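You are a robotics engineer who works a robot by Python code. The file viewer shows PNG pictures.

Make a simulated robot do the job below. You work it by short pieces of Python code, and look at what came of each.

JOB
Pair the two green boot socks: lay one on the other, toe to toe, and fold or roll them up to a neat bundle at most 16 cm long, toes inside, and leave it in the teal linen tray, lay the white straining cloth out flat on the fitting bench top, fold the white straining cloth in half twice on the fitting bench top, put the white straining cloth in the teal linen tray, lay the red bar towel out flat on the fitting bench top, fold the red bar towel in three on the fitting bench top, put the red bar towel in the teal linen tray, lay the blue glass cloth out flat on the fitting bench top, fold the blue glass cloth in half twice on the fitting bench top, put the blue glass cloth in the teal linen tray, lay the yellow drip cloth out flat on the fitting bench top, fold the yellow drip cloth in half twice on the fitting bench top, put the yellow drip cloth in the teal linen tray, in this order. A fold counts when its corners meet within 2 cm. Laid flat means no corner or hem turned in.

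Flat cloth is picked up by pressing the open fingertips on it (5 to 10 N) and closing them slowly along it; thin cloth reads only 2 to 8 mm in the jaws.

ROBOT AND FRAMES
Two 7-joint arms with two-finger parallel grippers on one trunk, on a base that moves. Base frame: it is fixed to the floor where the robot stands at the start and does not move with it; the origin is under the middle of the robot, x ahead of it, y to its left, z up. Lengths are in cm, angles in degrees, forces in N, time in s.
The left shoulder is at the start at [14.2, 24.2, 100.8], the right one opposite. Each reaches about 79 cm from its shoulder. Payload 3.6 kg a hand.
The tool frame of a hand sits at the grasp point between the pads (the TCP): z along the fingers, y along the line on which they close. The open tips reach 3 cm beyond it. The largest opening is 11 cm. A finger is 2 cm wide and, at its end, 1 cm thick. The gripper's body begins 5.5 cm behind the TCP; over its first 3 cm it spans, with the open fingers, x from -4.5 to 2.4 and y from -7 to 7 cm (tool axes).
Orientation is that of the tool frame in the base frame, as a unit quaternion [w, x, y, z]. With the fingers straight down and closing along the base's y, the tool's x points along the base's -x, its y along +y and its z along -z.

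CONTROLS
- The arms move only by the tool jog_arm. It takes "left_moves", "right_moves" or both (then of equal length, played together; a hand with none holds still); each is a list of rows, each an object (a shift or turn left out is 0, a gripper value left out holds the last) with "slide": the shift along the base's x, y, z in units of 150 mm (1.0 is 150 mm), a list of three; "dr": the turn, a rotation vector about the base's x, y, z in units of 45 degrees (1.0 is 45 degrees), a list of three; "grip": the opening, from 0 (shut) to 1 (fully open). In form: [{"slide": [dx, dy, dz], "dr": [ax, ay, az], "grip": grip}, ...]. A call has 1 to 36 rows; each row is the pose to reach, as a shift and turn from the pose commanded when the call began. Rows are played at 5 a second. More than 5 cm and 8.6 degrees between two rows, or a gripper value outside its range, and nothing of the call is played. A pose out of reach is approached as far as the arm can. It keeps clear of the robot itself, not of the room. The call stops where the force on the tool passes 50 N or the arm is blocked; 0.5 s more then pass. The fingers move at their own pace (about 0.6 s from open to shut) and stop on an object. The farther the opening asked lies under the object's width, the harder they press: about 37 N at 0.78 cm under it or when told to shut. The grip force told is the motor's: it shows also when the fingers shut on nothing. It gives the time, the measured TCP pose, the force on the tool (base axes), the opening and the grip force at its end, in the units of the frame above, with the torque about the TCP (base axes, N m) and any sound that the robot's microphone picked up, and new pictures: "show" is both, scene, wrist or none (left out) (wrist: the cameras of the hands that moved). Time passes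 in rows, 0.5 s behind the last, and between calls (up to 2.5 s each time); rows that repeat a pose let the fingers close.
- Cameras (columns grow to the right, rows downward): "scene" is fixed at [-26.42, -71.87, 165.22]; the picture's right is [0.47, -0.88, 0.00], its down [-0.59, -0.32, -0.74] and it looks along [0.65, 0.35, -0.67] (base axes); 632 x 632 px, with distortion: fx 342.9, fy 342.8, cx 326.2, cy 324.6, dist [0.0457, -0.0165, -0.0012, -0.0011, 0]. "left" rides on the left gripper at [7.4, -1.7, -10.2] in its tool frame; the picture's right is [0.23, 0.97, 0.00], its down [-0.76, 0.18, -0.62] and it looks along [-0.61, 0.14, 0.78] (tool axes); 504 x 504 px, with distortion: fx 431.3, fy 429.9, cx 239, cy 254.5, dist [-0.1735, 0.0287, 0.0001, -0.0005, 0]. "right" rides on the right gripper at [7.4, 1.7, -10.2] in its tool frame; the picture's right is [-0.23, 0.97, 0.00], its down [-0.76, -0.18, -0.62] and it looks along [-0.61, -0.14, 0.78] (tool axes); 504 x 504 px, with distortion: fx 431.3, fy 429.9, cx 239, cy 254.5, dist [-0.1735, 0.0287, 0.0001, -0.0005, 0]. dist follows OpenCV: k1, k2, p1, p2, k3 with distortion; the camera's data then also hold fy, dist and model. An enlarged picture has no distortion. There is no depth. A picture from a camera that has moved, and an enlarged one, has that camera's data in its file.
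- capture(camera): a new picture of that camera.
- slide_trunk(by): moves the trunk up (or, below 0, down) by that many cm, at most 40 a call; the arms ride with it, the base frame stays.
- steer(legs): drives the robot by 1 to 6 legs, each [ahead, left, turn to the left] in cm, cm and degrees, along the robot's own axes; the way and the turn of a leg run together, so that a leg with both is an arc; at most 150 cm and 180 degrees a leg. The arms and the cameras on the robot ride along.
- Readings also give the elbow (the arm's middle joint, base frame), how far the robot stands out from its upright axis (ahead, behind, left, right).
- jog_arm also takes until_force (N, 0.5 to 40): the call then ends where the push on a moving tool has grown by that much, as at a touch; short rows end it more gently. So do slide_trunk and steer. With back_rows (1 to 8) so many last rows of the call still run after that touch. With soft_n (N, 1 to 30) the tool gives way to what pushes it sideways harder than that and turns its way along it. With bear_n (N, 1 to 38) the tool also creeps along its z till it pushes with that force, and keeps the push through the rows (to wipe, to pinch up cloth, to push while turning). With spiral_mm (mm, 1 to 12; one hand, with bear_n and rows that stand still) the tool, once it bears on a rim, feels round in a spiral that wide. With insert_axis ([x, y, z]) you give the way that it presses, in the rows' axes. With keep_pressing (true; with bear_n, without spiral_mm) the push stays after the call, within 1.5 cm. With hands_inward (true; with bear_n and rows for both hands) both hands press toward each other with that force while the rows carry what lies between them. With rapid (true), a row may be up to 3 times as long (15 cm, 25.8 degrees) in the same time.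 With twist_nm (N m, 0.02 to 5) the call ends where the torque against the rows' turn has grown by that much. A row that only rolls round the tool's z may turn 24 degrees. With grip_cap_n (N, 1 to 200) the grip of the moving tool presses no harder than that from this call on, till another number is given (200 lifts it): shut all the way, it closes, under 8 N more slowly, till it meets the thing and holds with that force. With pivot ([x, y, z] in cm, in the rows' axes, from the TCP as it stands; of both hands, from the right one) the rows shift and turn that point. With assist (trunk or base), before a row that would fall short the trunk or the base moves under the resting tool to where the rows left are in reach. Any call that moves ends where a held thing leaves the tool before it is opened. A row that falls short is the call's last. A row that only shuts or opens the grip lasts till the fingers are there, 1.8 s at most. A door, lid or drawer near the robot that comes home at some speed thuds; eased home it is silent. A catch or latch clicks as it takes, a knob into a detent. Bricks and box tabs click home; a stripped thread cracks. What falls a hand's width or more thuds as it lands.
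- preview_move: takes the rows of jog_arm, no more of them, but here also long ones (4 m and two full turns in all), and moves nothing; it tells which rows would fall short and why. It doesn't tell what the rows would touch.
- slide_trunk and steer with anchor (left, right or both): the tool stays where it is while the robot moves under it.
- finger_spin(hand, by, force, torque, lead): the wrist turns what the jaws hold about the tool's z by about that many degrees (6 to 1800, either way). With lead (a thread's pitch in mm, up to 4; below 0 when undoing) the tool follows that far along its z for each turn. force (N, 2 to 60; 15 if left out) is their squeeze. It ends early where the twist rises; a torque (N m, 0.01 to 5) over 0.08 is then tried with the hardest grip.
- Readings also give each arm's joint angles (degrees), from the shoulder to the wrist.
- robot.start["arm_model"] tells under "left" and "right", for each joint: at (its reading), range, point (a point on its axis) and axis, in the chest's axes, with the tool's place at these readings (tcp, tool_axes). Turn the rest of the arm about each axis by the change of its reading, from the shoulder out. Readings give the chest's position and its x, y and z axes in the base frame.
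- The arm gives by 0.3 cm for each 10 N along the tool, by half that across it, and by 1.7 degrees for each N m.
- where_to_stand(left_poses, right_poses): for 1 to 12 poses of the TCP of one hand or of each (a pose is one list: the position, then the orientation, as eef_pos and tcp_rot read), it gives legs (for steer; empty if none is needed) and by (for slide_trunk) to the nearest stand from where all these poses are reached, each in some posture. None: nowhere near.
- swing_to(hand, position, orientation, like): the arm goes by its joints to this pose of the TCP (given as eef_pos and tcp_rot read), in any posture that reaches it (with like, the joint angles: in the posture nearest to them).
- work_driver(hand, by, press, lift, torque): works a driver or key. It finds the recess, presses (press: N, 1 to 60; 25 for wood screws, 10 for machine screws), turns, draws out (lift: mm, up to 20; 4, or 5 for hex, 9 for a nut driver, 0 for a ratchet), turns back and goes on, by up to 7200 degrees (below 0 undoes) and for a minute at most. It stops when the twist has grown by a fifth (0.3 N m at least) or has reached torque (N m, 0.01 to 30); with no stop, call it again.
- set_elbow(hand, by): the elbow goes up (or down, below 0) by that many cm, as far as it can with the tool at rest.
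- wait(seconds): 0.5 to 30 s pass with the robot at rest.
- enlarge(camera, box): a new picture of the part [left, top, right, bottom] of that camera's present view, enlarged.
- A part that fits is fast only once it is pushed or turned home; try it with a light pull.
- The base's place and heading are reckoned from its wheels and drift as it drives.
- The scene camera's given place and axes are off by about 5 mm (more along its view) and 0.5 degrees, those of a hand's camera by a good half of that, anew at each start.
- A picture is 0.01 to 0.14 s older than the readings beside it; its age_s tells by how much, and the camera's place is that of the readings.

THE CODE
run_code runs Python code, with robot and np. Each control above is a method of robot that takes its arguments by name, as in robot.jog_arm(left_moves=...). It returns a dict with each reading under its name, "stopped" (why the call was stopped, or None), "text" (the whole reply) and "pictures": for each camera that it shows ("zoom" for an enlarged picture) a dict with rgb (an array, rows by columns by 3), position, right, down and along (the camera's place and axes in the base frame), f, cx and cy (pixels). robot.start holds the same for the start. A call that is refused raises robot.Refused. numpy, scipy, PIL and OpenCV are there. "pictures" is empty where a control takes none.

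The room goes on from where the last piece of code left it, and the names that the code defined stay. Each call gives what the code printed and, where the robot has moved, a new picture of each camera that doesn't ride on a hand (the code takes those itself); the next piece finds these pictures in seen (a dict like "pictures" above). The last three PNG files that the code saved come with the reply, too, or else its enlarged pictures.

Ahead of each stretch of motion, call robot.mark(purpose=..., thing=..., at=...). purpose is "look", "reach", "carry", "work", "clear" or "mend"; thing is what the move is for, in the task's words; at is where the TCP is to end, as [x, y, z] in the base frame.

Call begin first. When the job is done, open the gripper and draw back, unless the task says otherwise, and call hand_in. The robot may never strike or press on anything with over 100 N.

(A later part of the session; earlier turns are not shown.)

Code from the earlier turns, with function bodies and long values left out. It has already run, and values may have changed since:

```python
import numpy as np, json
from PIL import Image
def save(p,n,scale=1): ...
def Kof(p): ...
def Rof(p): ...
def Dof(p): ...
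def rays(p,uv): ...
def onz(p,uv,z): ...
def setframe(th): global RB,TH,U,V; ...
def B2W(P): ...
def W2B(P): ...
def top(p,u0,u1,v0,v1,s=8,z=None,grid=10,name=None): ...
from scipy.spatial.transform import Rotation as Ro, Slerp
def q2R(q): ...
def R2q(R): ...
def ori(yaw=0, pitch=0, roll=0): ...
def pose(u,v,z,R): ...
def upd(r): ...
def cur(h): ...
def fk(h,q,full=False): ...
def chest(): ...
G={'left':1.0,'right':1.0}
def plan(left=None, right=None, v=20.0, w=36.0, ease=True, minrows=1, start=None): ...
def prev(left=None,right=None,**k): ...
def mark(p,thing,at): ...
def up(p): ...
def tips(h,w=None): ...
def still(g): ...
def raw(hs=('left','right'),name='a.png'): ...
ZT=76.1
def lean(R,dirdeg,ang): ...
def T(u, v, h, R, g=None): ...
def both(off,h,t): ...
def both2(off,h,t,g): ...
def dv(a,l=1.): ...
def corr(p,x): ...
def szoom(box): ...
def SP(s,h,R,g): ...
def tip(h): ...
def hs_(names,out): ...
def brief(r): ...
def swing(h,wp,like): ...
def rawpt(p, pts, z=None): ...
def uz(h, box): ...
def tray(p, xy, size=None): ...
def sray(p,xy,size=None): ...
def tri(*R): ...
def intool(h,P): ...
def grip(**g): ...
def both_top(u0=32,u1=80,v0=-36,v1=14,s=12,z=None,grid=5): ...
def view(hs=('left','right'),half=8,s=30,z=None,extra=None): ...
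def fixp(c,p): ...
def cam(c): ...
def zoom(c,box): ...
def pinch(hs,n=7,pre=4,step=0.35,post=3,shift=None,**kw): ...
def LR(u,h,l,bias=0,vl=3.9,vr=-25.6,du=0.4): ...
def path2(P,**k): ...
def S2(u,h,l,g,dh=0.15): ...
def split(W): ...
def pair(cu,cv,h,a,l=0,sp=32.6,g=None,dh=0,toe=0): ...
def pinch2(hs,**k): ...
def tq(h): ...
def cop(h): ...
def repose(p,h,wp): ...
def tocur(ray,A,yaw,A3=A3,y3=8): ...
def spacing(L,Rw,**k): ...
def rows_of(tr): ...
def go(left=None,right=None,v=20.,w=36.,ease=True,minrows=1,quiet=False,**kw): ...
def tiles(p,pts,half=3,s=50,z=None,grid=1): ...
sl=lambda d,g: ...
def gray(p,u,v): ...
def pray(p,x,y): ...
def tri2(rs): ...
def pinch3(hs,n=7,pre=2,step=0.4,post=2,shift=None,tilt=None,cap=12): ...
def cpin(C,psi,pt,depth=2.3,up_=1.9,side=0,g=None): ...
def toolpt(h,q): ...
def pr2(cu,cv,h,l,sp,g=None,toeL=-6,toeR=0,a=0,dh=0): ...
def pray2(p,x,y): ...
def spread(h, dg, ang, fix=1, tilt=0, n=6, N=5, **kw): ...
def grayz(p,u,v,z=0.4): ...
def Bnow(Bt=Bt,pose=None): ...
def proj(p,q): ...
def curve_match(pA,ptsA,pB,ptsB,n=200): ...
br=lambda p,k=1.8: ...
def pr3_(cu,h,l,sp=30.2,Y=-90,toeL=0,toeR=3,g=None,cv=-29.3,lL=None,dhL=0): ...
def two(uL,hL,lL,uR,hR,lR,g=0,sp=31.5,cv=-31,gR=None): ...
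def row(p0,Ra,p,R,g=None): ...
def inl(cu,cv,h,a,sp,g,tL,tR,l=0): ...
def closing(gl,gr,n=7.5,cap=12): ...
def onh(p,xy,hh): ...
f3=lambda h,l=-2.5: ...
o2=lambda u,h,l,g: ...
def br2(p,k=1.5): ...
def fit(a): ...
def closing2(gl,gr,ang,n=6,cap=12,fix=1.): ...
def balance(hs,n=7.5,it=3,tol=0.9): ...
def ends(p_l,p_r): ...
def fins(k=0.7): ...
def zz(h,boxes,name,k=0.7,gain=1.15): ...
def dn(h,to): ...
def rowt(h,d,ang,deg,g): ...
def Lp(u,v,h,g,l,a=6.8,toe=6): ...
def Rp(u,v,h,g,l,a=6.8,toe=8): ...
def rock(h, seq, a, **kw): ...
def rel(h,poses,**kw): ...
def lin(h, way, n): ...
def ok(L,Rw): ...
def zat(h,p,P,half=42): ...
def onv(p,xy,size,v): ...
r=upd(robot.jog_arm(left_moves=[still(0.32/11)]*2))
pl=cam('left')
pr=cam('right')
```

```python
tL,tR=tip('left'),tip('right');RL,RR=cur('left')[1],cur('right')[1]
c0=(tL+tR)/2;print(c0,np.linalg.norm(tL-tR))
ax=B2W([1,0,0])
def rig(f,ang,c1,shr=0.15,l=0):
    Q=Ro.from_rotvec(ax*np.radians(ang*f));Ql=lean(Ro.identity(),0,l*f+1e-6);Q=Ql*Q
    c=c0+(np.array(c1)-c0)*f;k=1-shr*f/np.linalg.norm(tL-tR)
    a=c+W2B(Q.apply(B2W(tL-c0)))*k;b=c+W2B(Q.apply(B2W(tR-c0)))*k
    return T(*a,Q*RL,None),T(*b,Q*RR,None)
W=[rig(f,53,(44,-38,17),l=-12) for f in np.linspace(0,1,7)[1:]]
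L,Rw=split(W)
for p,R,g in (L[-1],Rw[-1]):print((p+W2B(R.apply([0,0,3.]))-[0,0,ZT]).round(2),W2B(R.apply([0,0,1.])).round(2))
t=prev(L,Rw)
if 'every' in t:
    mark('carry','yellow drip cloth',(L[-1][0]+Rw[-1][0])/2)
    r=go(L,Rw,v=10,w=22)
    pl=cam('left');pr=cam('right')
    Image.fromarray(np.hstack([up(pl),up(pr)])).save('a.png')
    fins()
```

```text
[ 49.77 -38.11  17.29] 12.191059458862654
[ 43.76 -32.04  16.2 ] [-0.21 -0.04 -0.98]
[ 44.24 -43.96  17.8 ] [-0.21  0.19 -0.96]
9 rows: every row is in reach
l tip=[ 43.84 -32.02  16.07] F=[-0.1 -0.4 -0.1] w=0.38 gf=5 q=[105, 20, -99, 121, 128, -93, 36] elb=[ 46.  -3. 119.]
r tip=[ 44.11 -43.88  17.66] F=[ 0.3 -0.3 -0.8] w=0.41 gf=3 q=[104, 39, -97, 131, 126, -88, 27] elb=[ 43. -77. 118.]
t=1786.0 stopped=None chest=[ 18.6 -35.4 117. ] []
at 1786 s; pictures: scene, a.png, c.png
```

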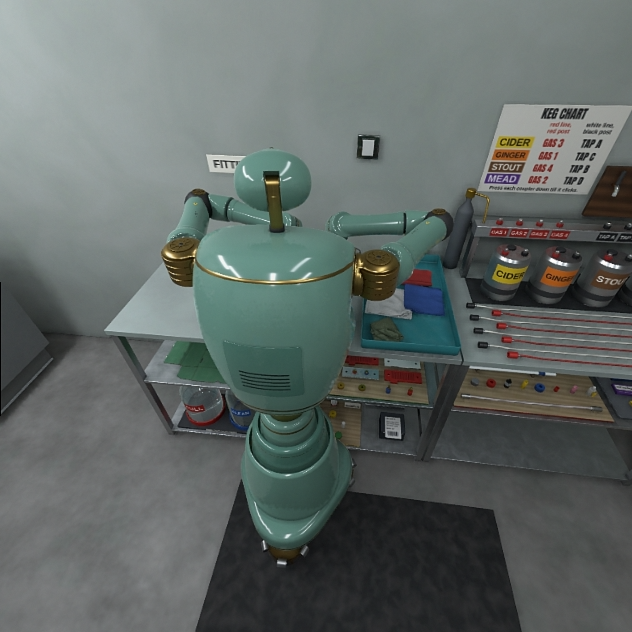

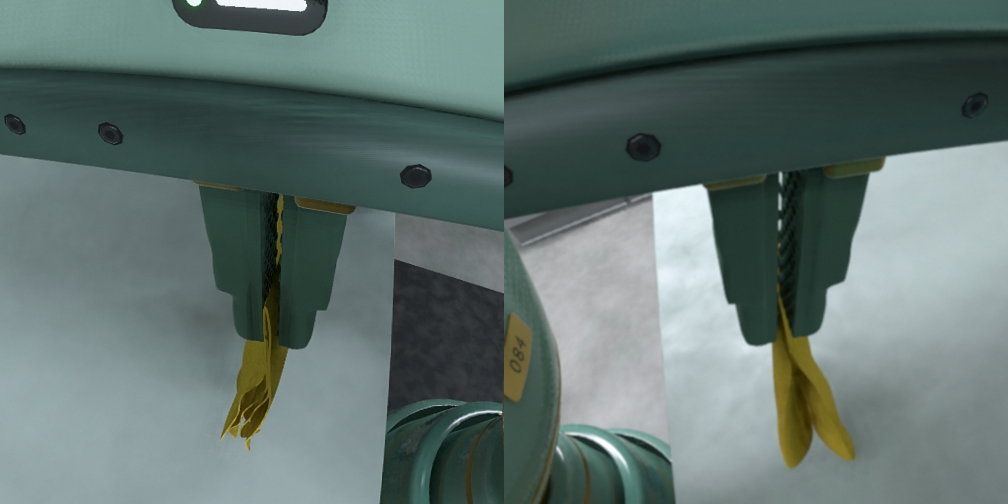

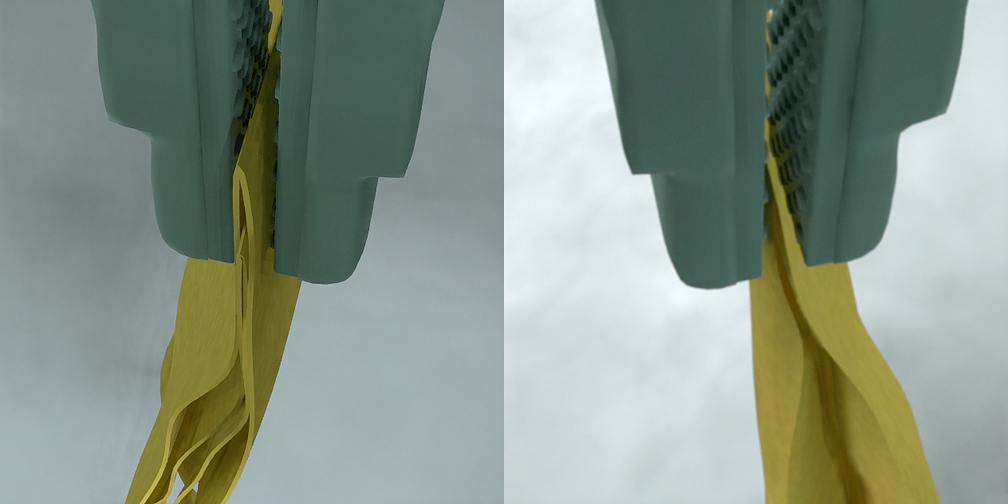

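```python
zl=zz('left',[[195,355,295,455]],'a.png');zr=zz('right',[[255,350,375,470]],'b.png')
print(up(zl[0]).shape)
```

```text
(504, 504, 3)
at 1786 s; pictures: a.png, b.png
```

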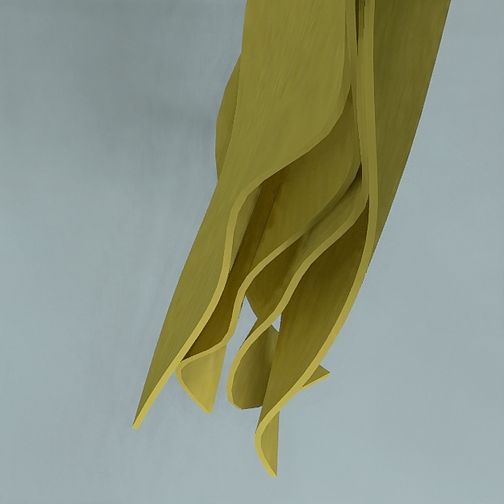

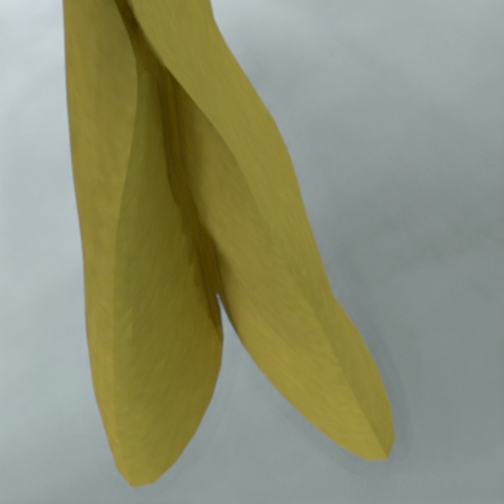

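```python
def yl(u,h,l,phi,g=None,off=1.4,cv=-37.95,sp=11.9,tl=2,tr=11):
    du=off/2*np.sin(np.radians(phi));dh=off/2*np.cos(np.radians(phi))
    return Lp(u-du,cv+sp/2,h-dh,g,l,a=0,toe=tl),Rp(u+du,cv-sp/2,h+dh,g,l,a=0,toe=tr)
W=[yl(43.6,14.4,-22,0),yl(45.2,12.6,-25,8),yl(48.6,10.6,-25,25),yl(53,7.2,-25,50),yl(59.5,1.5,-25,88)]
L,Rw=split(W);t=prev(L,Rw)
if 'every' in t:
    mark('work','yellow drip cloth',(L[-1][0]+Rw[-1][0])/2)
    r=go(L,Rw,v=8,w=22)
    ps=both_top(40,68,-52,-24,s=20,grid=2)
```

```text
8 rows: every row is in reach
l tip=[ 47.97 -31.97  10.18] F=[-0.6 -0.7 -0.2] w=0.36 gf=5 q=[94, 19, -100, 99, 137, -97, 17] elb=[ 47.  -3. 113.]
r tip=[ 48.48 -43.8   11.51] F=[-0.9 -0.1  0.2] w=0.41 gf=4 q=[94, 35, -98, 109, 134, -91, 9] elb=[ 44. -75. 114.]
t=1788.2 stopped=stopped in row 9 (right hand): the held thing left the tool; the commanded pose is now the measured one chest=[ 18.5 -35.4 117.1] ['stopped in row 9 (right hand): the held thing left the tool; the commanded pose is now the measured one']
at 1789 s; pictures: scene, t2.png, a.png, b.png
```

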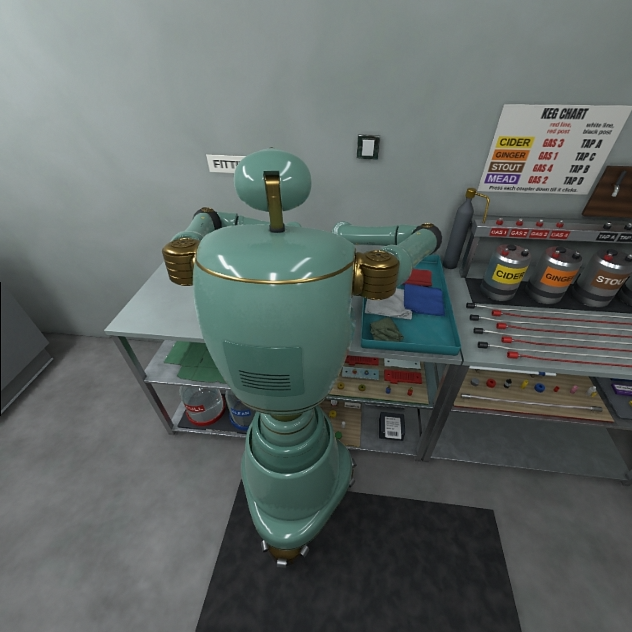

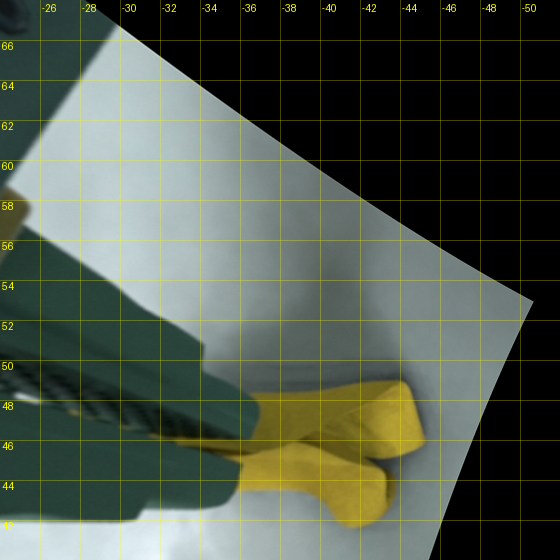

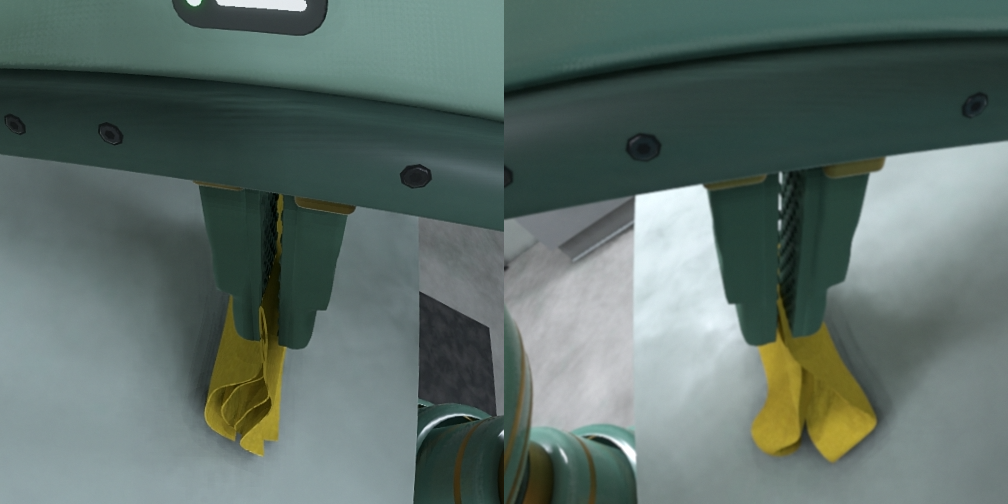

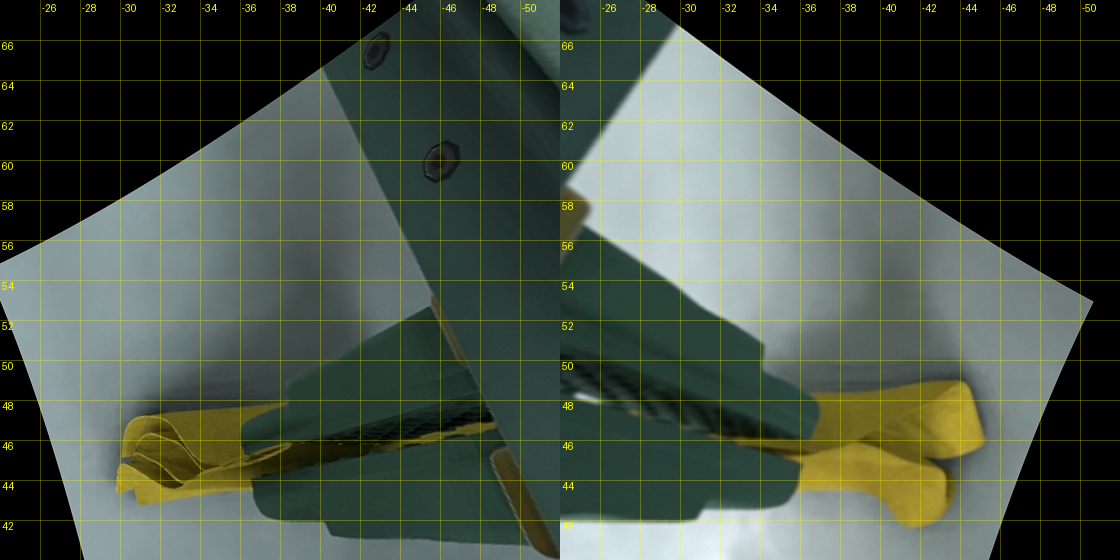

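```python
fins()
zl=zz('left',[[190,355,300,465]],'a.png');zr=zz('right',[[240,330,385,475]],'b.png')
print(G)
```

```text
{'left': 0.02909090909090909, 'right': 0.034545454545454546}
at 1789 s; pictures: c.png, a.png, b.png
```

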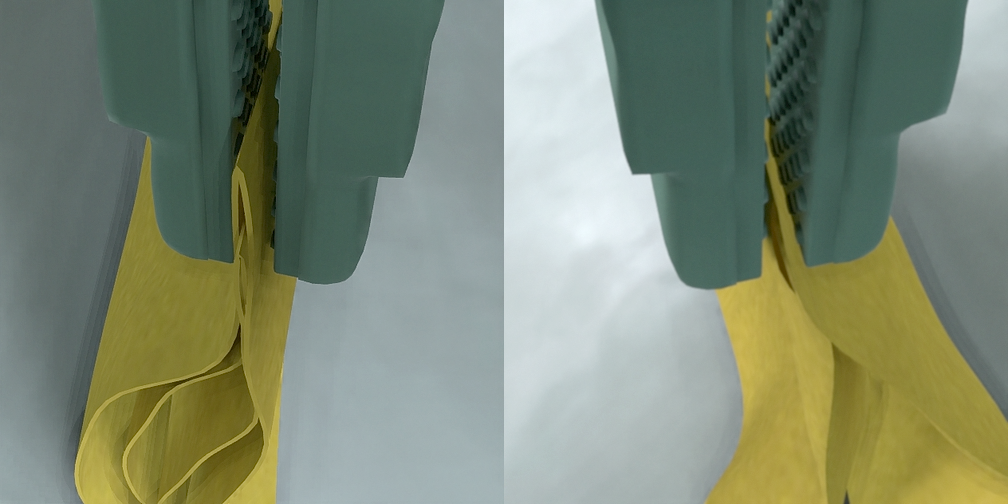

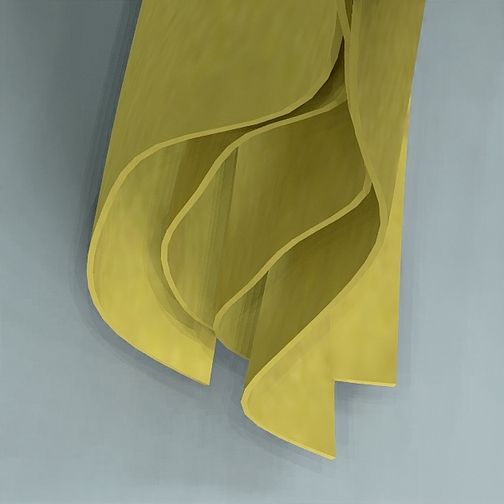

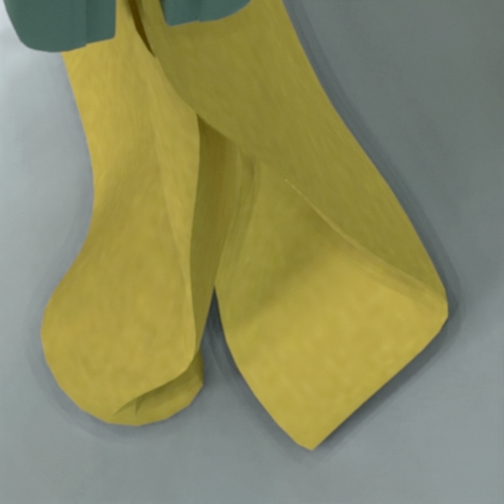

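```python
W=[yl(49.2,12.2,-25,15),yl(51.2,12.3,-25,25)]
L,Rw=split(W);t=prev(L,Rw)
if 'every' in t:
    mark('mend','yellow drip cloth',(L[-1][0]+Rw[-1][0])/2)
    r=go(L,Rw,v=6,w=22)
    pl=cam('left');pr=cam('right')
    Image.fromarray(np.hstack([up(pl),up(pr)])).save('c.png')
    zl=zz('left',[[195,335,335,475]],'a.png');zr=zz('right',[[210,330,360,480]],'b.png')
```

```text
2 rows: every row is in reach
l tip=[ 51.01 -31.77  11.67] F=[-0.3  0.3  0.4] w=0.35 gf=6 q=[96, 17, -100, 93, 140, -101, 14] elb=[ 47.  -4. 114.]
r tip=[ 51.38 -43.84  12.95] F=[-0.3  0.8  0.2] w=0.41 gf=4 q=[96, 33, -97, 102, 140, -95, 7] elb=[ 45. -74. 114.]
t=1790.6 stopped=None chest=[ 18.5 -35.5 117. ] []
at 1791 s; pictures: scene, c.png, a.png, b.png
```

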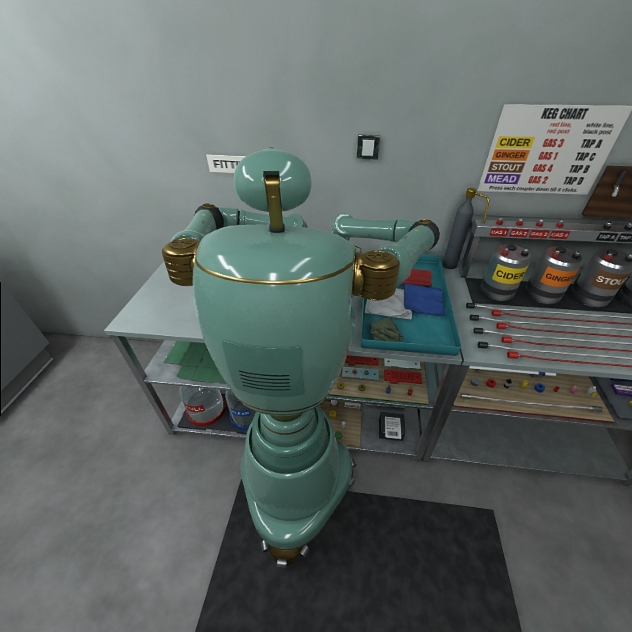

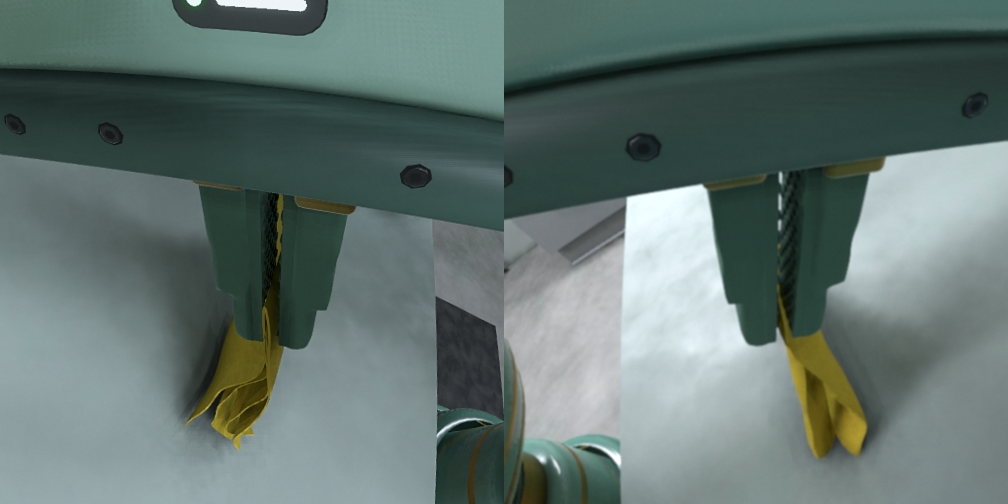

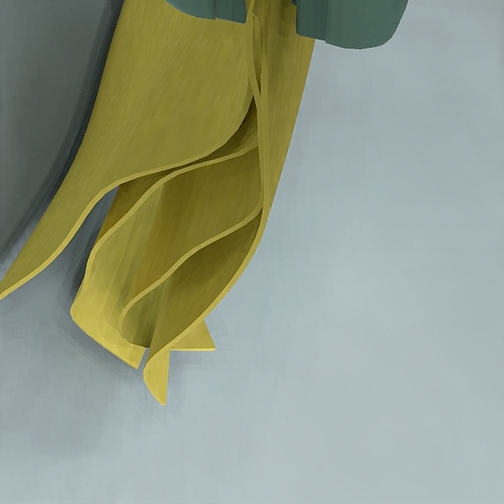

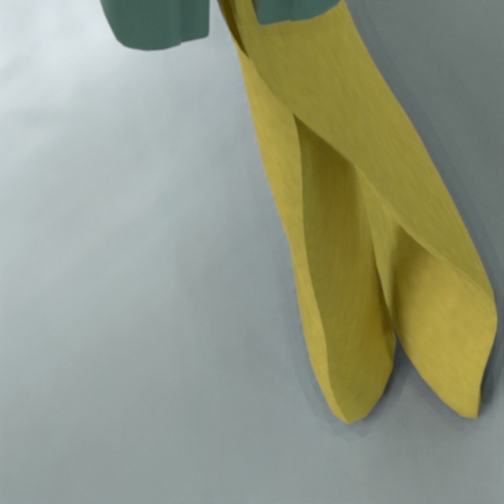

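```python
W=[yl(54.5,11.8,-25,22),yl(58.2,10.7,-25,32)]
L,Rw=split(W);t=prev(L,Rw)
W2=[yl(61,8.8,-25,48),yl(63.8,5.6,-25,68),yl(66,1.5,-25,88)];L2,R2=split(W+W2);t2=prev(L2,R2)
if 'every' in t:
    mark('work','yellow drip cloth',(L[-1][0]+Rw[-1][0])/2)
    r=go(L,Rw,v=8,w=22)
    pl=cam('left');pr=cam('right')
    Image.fromarray(np.hstack([up(pl),up(pr)])).save('c.png')
    zl=zz('left',[[195,335,335,475]],'a.png');zr=zz('right',[[210,330,360,480]],'b.png')
```

```text
3 rows: every row is in reach
7 rows: left hand would fall short: row 5, 6, 7 (row 5: the arm is stretched; short by 1.8 cm and 0.0 degrees; the last pose is in reach with the trunk moved by -15.0 cm; with assist the robot looks for a place from which the rows are in reach)
right hand would fall short: row 6, 7 (row 6: the arm is stretched; short by 2.7 cm and 0.0 degrees; the last pose is in reach with the trunk moved by -15.0 cm; with assist the robot looks for a place from which the rows are in reach)
l tip=[ 57.96 -32.23  10.14] F=[ 0.4 -0.1  0.4] w=0.35 gf=5 q=[94, 10, -99, 71, 144, -108, 4] elb=[ 47.  -8. 113.]
r tip=[ 58.86 -43.96  11.27] F=[ 0.6 -0.3 -0.5] w=0.41 gf=4 q=[94, 25, -96, 80, 144, -103, -3] elb=[ 46. -70. 113.]
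t=1792.3 stopped=None chest=[ 18.5 -35.5 117. ] []
at 1793 s; pictures: scene, c.png, a.png, b.png
```

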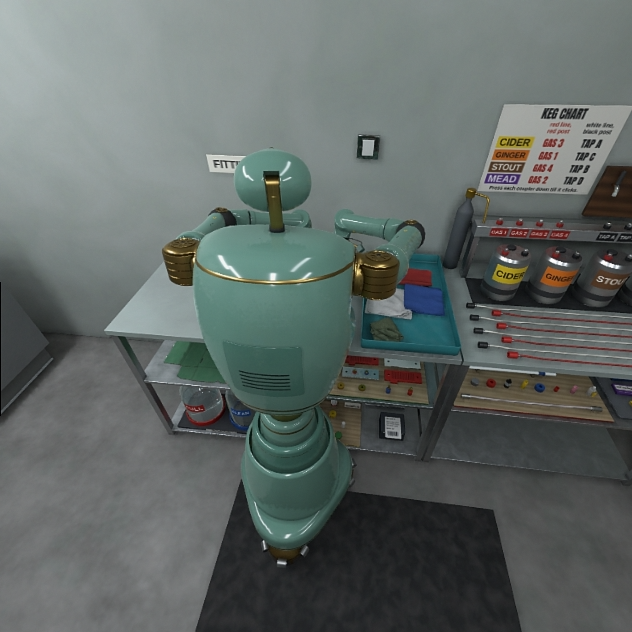

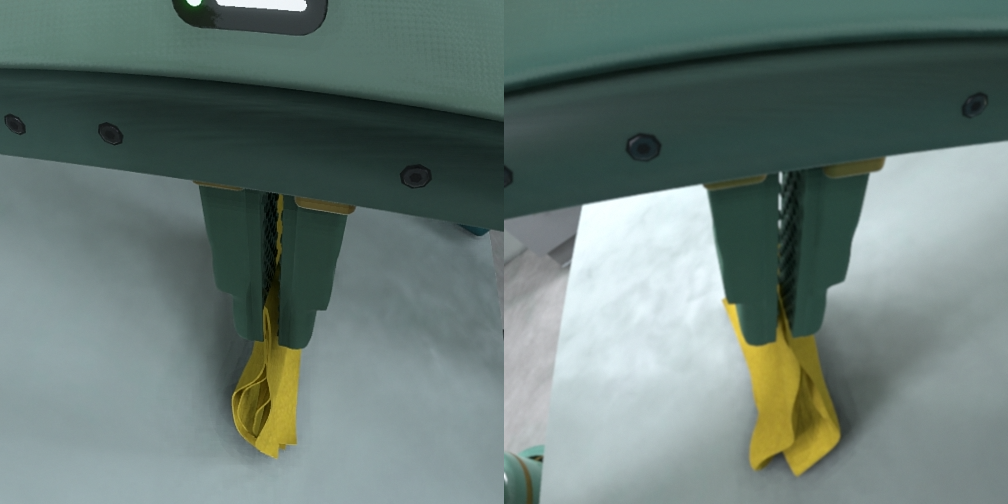

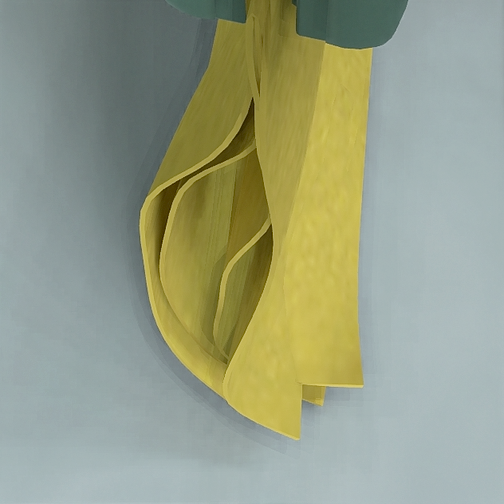

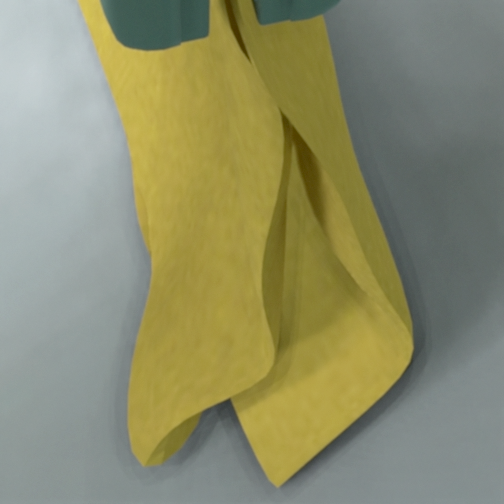

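```python
for xy in [(299,439),(322,405),(363,386)]:
    o,d=tray(zl[0],xy);print('L',(o+d*(ZT+0.15-o[2])/d[2]).round(1))
for xy in [(145,465),(277,487)]:
    o,d=tray(zr[0],xy);print('R',(o+d*(ZT+0.15-o[2])/d[2]).round(1))
for ue,le in((66.5,-18),(66.5,-14),(67.5,-12),(69,-5)):
    L2,R2=split([yl(61.5,8.8,-22,48),yl(64.3,5.6,(le-22)/2,68),yl(ue,1.5,le,88)]);print(ue,le,ok(L2,R2)[:200])
```

```text
L [ 52.4 -30.3  76.2]
L [ 52.1 -30.9  76.2]
L [ 51.5 -31.4  76.2]
R [ 51.5 -44.3  76.2]
R [ 53.8 -45.5  76.2]
66.5 -18 left hand would fall short: row 4, 5 (row 4: the arm is stretched; short by 1.9 cm and 1.0 degrees; the last pose is in reach with the trunk moved by -15.0 cm; with assist the robot looks for a place 
66.5 -14 left hand would fall short: row 5 (row 5: the arm is stretched; short by 0.9 cm and 1.0 degrees; the last pose is in reach with the trunk moved by -10.0 cm; with assist the robot looks for a place fro
67.5 -12 left hand would fall short: row 5 (row 5: the arm is stretched; short by 1.2 cm and 1.0 degrees; the last pose is in reach with the trunk moved by -10.0 cm; with assist the robot looks for a place fro
69 -5 every row is in reach
at 1793 s; pictures: scene
```

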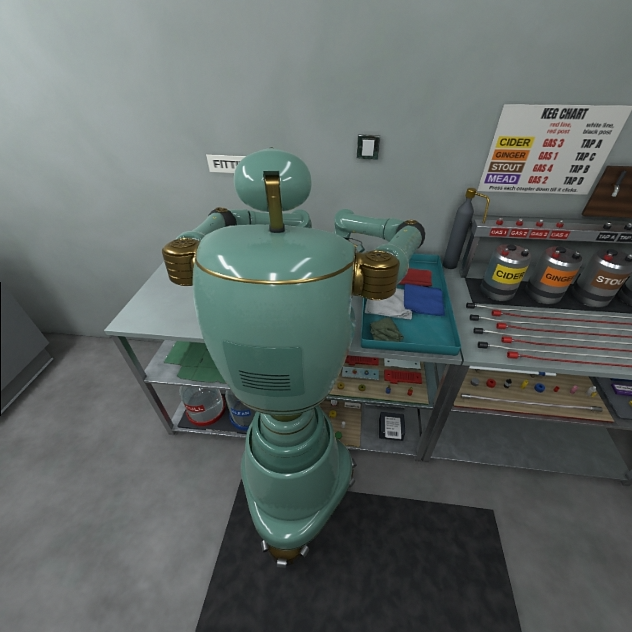

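```python
for le in (-12,-10,-8):
    W=[yl(61.6,8.7,-21,48),yl(64.5,5.5,-15,68),yl(66.6,1.5,le,88)];L,Rw=split(W);t=ok(L,Rw);print(le,t[:100])
    if 'every' in t:break
if 'every' in t:
    mark('work','yellow drip cloth',(L[-1][0]+Rw[-1][0])/2)
    r=go(L,Rw,v=8,w=22)
    ps=both_top(46,74,-52,-24,s=20,grid=2)
```

```text
-12 every row is in reach
l tip=[ 65.85 -31.87   1.55] F=[ 0.1 -1.2  3.4] w=0.41 gf=7 q=[86, 2, -100, 50, 124, -95, -15] elb=[ 47. -12. 109.]
r tip=[ 67.26 -43.86   1.57] F=[-0.6  0.6  0.7] w=0.42 gf=4 q=[84, 16, -95, 58, 124, -89, -22] elb=[ 46. -65. 108.]
t=1795.3 stopped=None chest=[ 18.5 -35.5 117. ] []
at 1795 s; pictures: scene, t2.png, a.png, b.png
```

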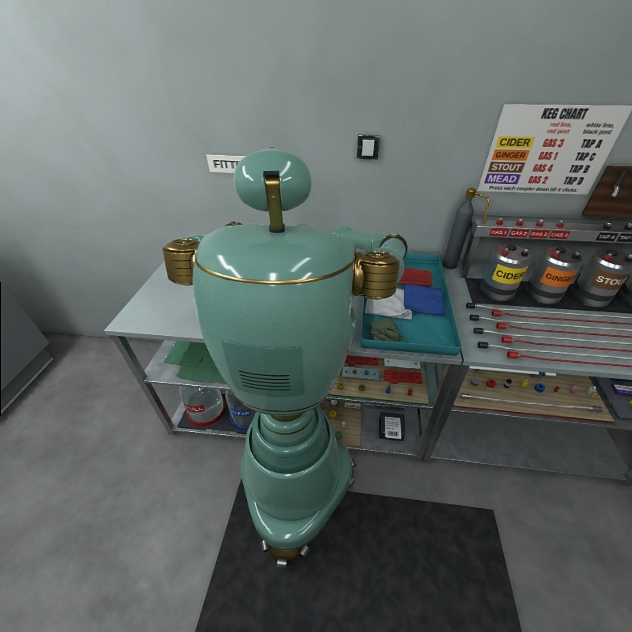

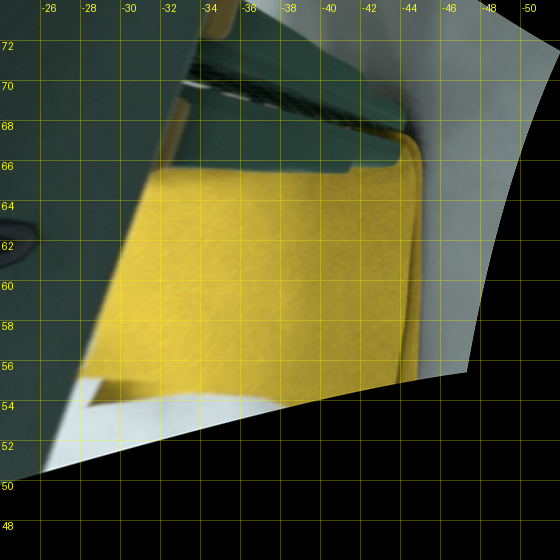

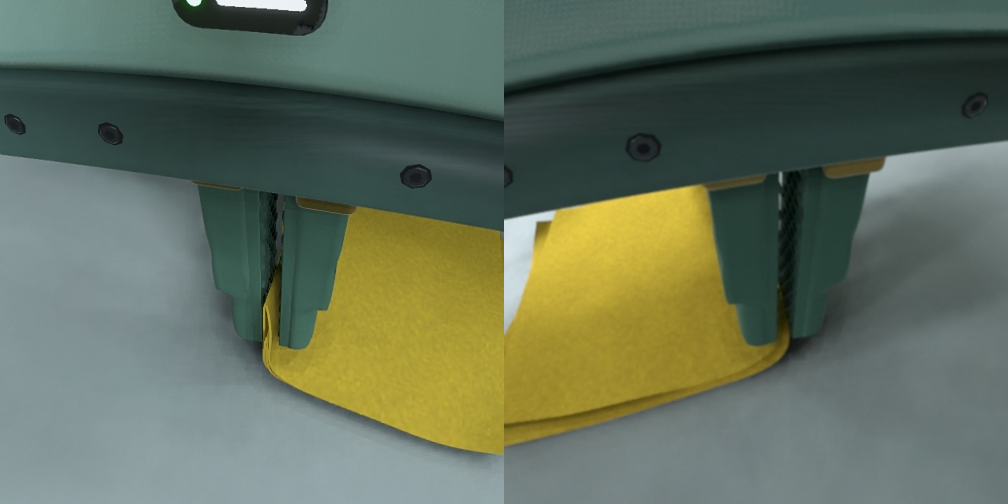

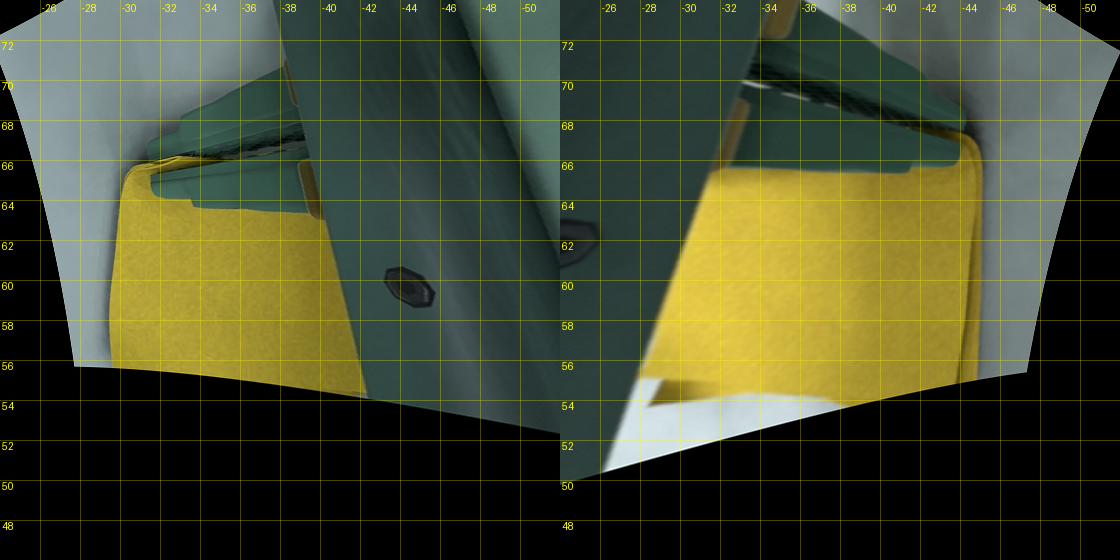

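```python
W=[yl(67.9,1.7,-7,88,g=3.4),yl(69.9,2.1,-1,88,g=4.2),yl(70,5.5,2,88,g=4.6,tl=4,tr=10),yl(63,9,2,88,g=5,off=0.4,tl=6,tr=8,sp=12.5)]
L,Rw=split(W);t=ok(L,Rw);print(t[:300])
if 'every' in t:
    mark('clear','yellow drip cloth',(L[-1][0]+Rw[-1][0])/2)
    r=go(L[:2],Rw[:2],v=4,w=15,minrows=6)
    r=go(L[2:],Rw[2:],v=12,w=25)
    ps=both_top(48,76,-52,-24,s=20,grid=2)
```

```text
every row is in reach
l tip=[ 69.14 -31.83   2.01] F=[-0.  -0.5 -0.8] w=4.24 gf=0 q=[89, 5, -104, 56, 114, -83, -14] elb=[ 47. -11. 111.]
r tip=[ 70.67 -44.05   2.31] F=[-0.4  0.1  0.3] w=4.20 gf=0 q=[86, 19, -97, 64, 113, -78, -24] elb=[ 47. -67. 109.]
t=1797.5 stopped=None chest=[ 18.5 -35.5 117. ] []
l tip=[ 62.9  -32.     8.74] F=[ 0.1 -0.7 -0.7] w=4.93 gf=0 q=[99, 18, -105, 90, 110, -80, 5] elb=[ 47.  -4. 116.]
r tip=[ 63.17 -44.21   8.83] F=[-0.3  0.3 -0.4] w=4.99 gf=0 q=[97, 29, -102, 96, 109, -81, 1] elb=[ 46. -72. 115.]
t=1800.0 stopped=None chest=[ 18.6 -35.5 116.9] []
at 1800 s; pictures: scene, t2.png, a.png, b.png
```

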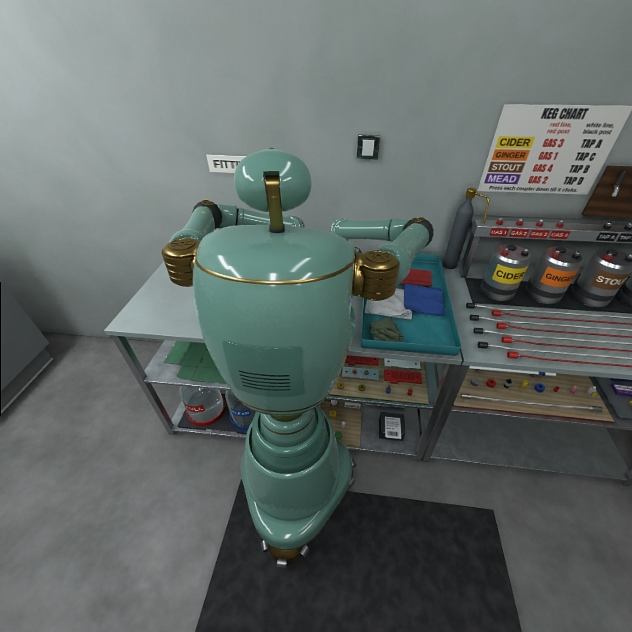

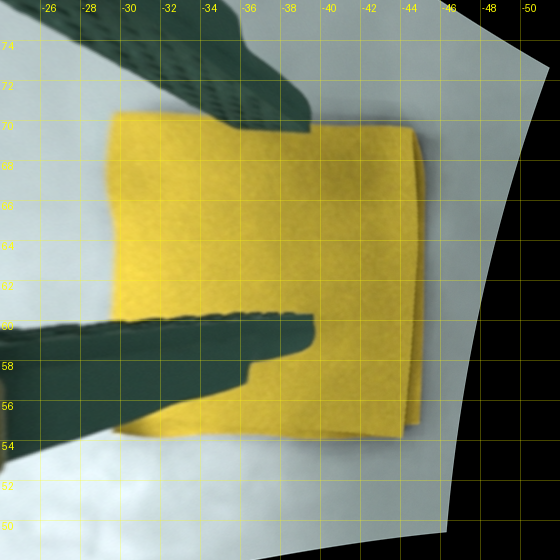

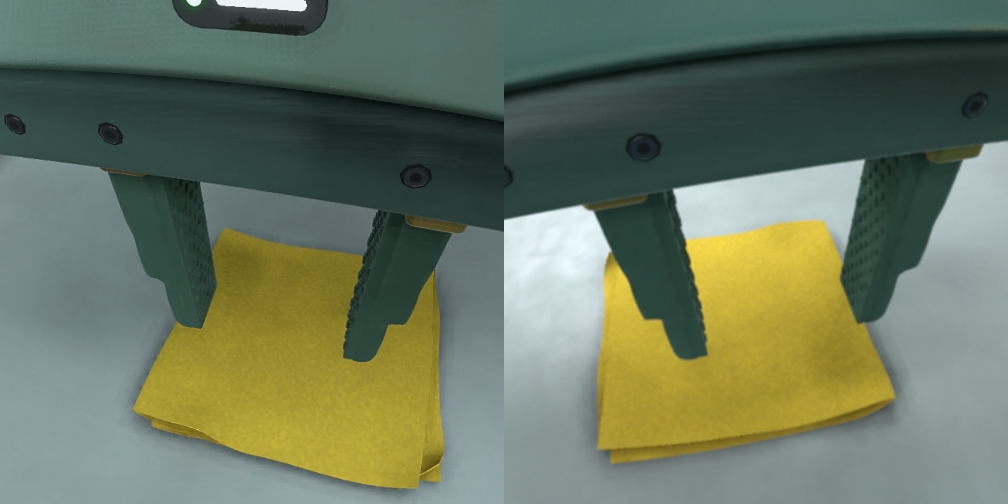

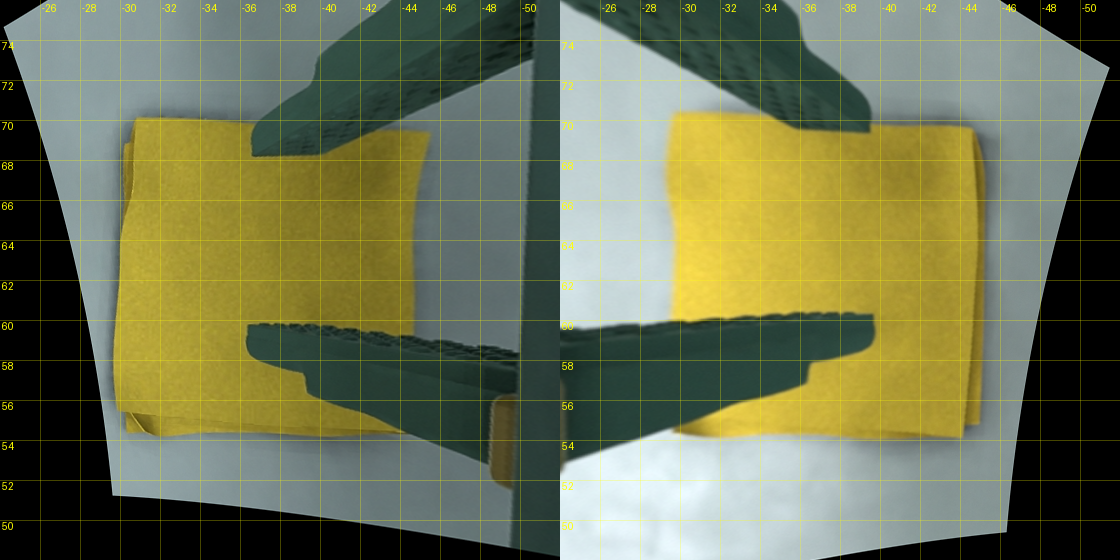

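```python
za=zz('left',[[385,420,469,504],[120,370,220,470]],'a.png')
zb=zz('right',[[70,400,154,484],[325,355,409,439]],'b.png')
zc=zz('right',[[75,230,159,314]],'c.png')
```

```text
at 1800 s; pictures: a.png, b.png, c.png
```

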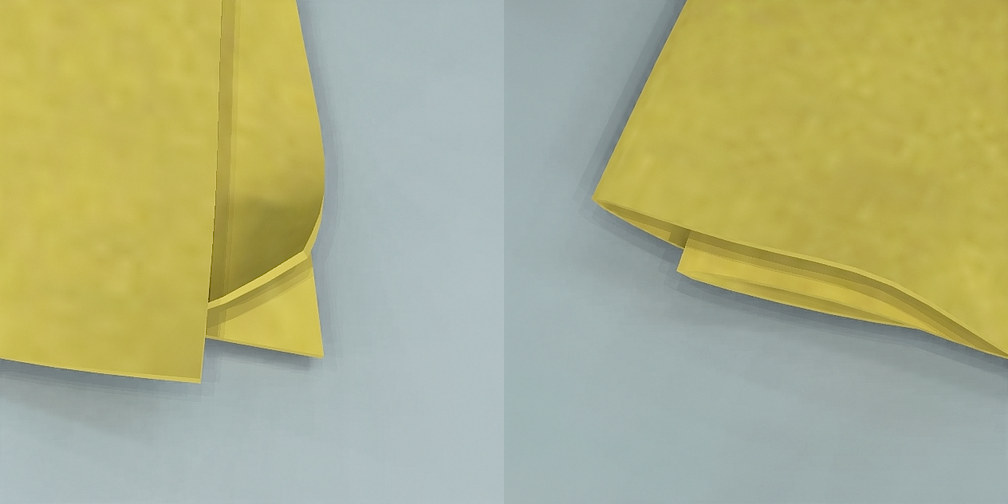

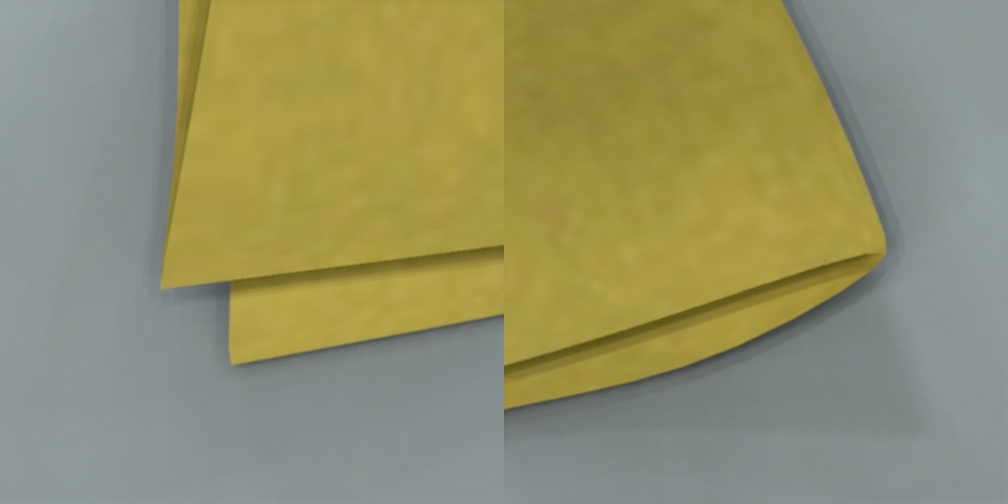

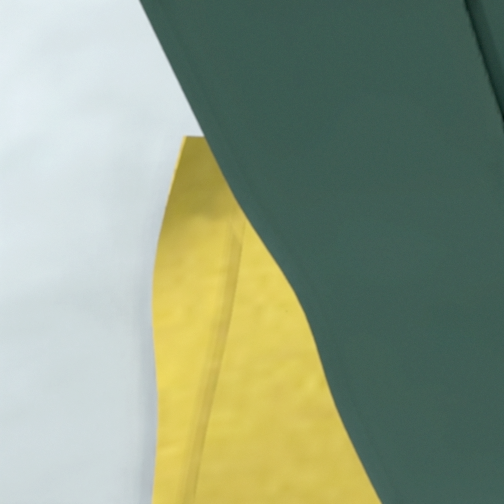

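```python
print('F3',tri(tray(za[0],(305,252)),tray(zc[0],(186,136))))
def on(p,xy,hh):
    o,d=tray(p,xy);return (o+d*(ZT+hh-o[2])/d[2]-[0,0,ZT]).round(2)
print('F4',on(za[0],(201,380),0.4),'low',on(za[0],(323,356),0.15))
print('outer apex',on(za[1],(593-504,199),0.4),'inner',on(za[1],(679-504,270),0.3))
print('right top',on(zb[0],(161,289),0.5),'right low',on(zb[0],(231,363),0.2),'centre',on(zb[1],(884-504,252),0.5))
za2=zz('left',[[405,440,455,490],[395,330,479,414]],'a.png',k=0.6)
za3=zz('left',[[200,410,320,504],[300,410,420,504]],'b.png',k=0.6) if False else None
zz('left',[[190,390,300,500],[300,394,410,504]],'b.png',k=0.6);
```

```text
F3 (array([ 54.73, -30.84,   1.1 ]), [0.05, 0.05])
F4 [ 55.57 -29.78   0.4 ] low [ 54.4  -30.3    0.15]
outer apex [ 69.95 -30.67   0.4 ] inner [ 68.71 -30.17   0.3 ]
right top [ 54.26 -44.35   0.5 ] right low [ 54.84 -45.03   0.2 ] centre [ 69.32 -44.82   0.5 ]
at 1800 s; pictures: a.png, b.png
```

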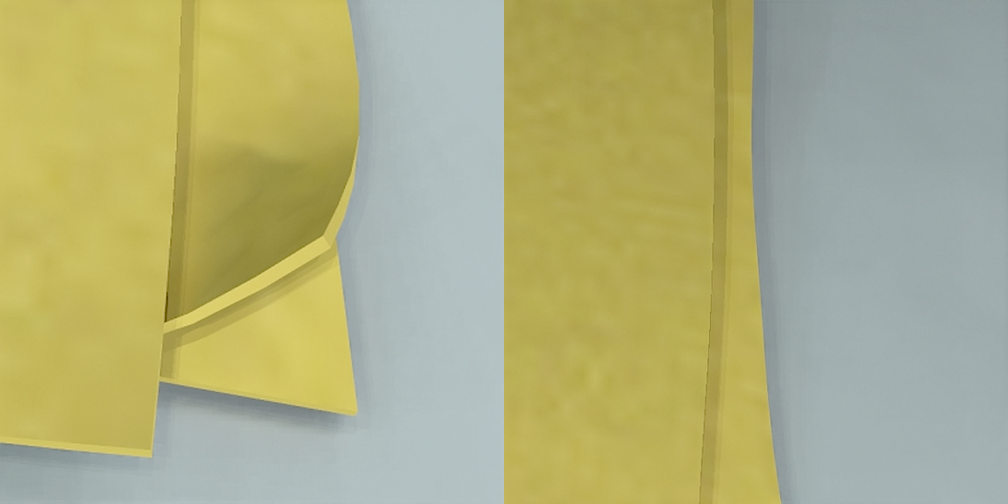

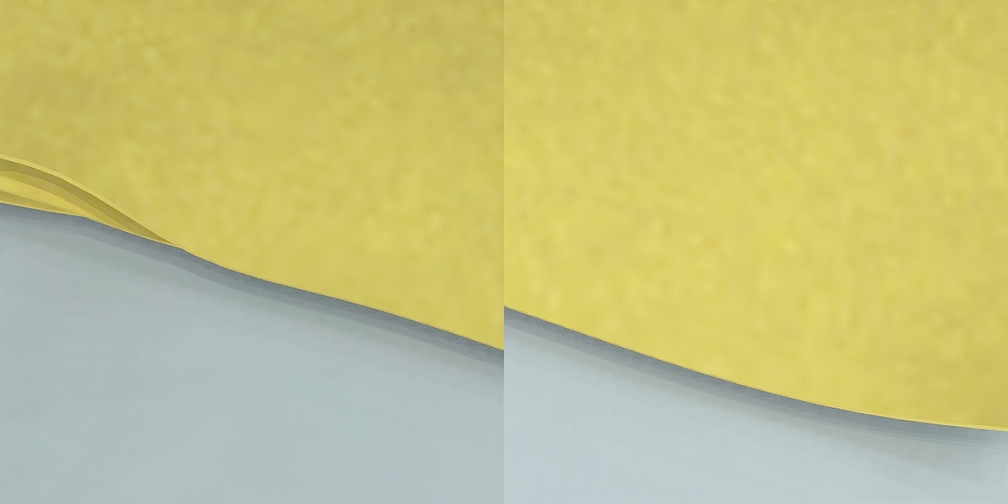

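```python
zd=zz('left',[[190,195,274,279],[130,310,230,410]],'a.png');ze=zz('right',[[275,185,359,269],[320,310,420,410]],'b.png')
```

```text
at 1800 s; pictures: a.png, b.png
```

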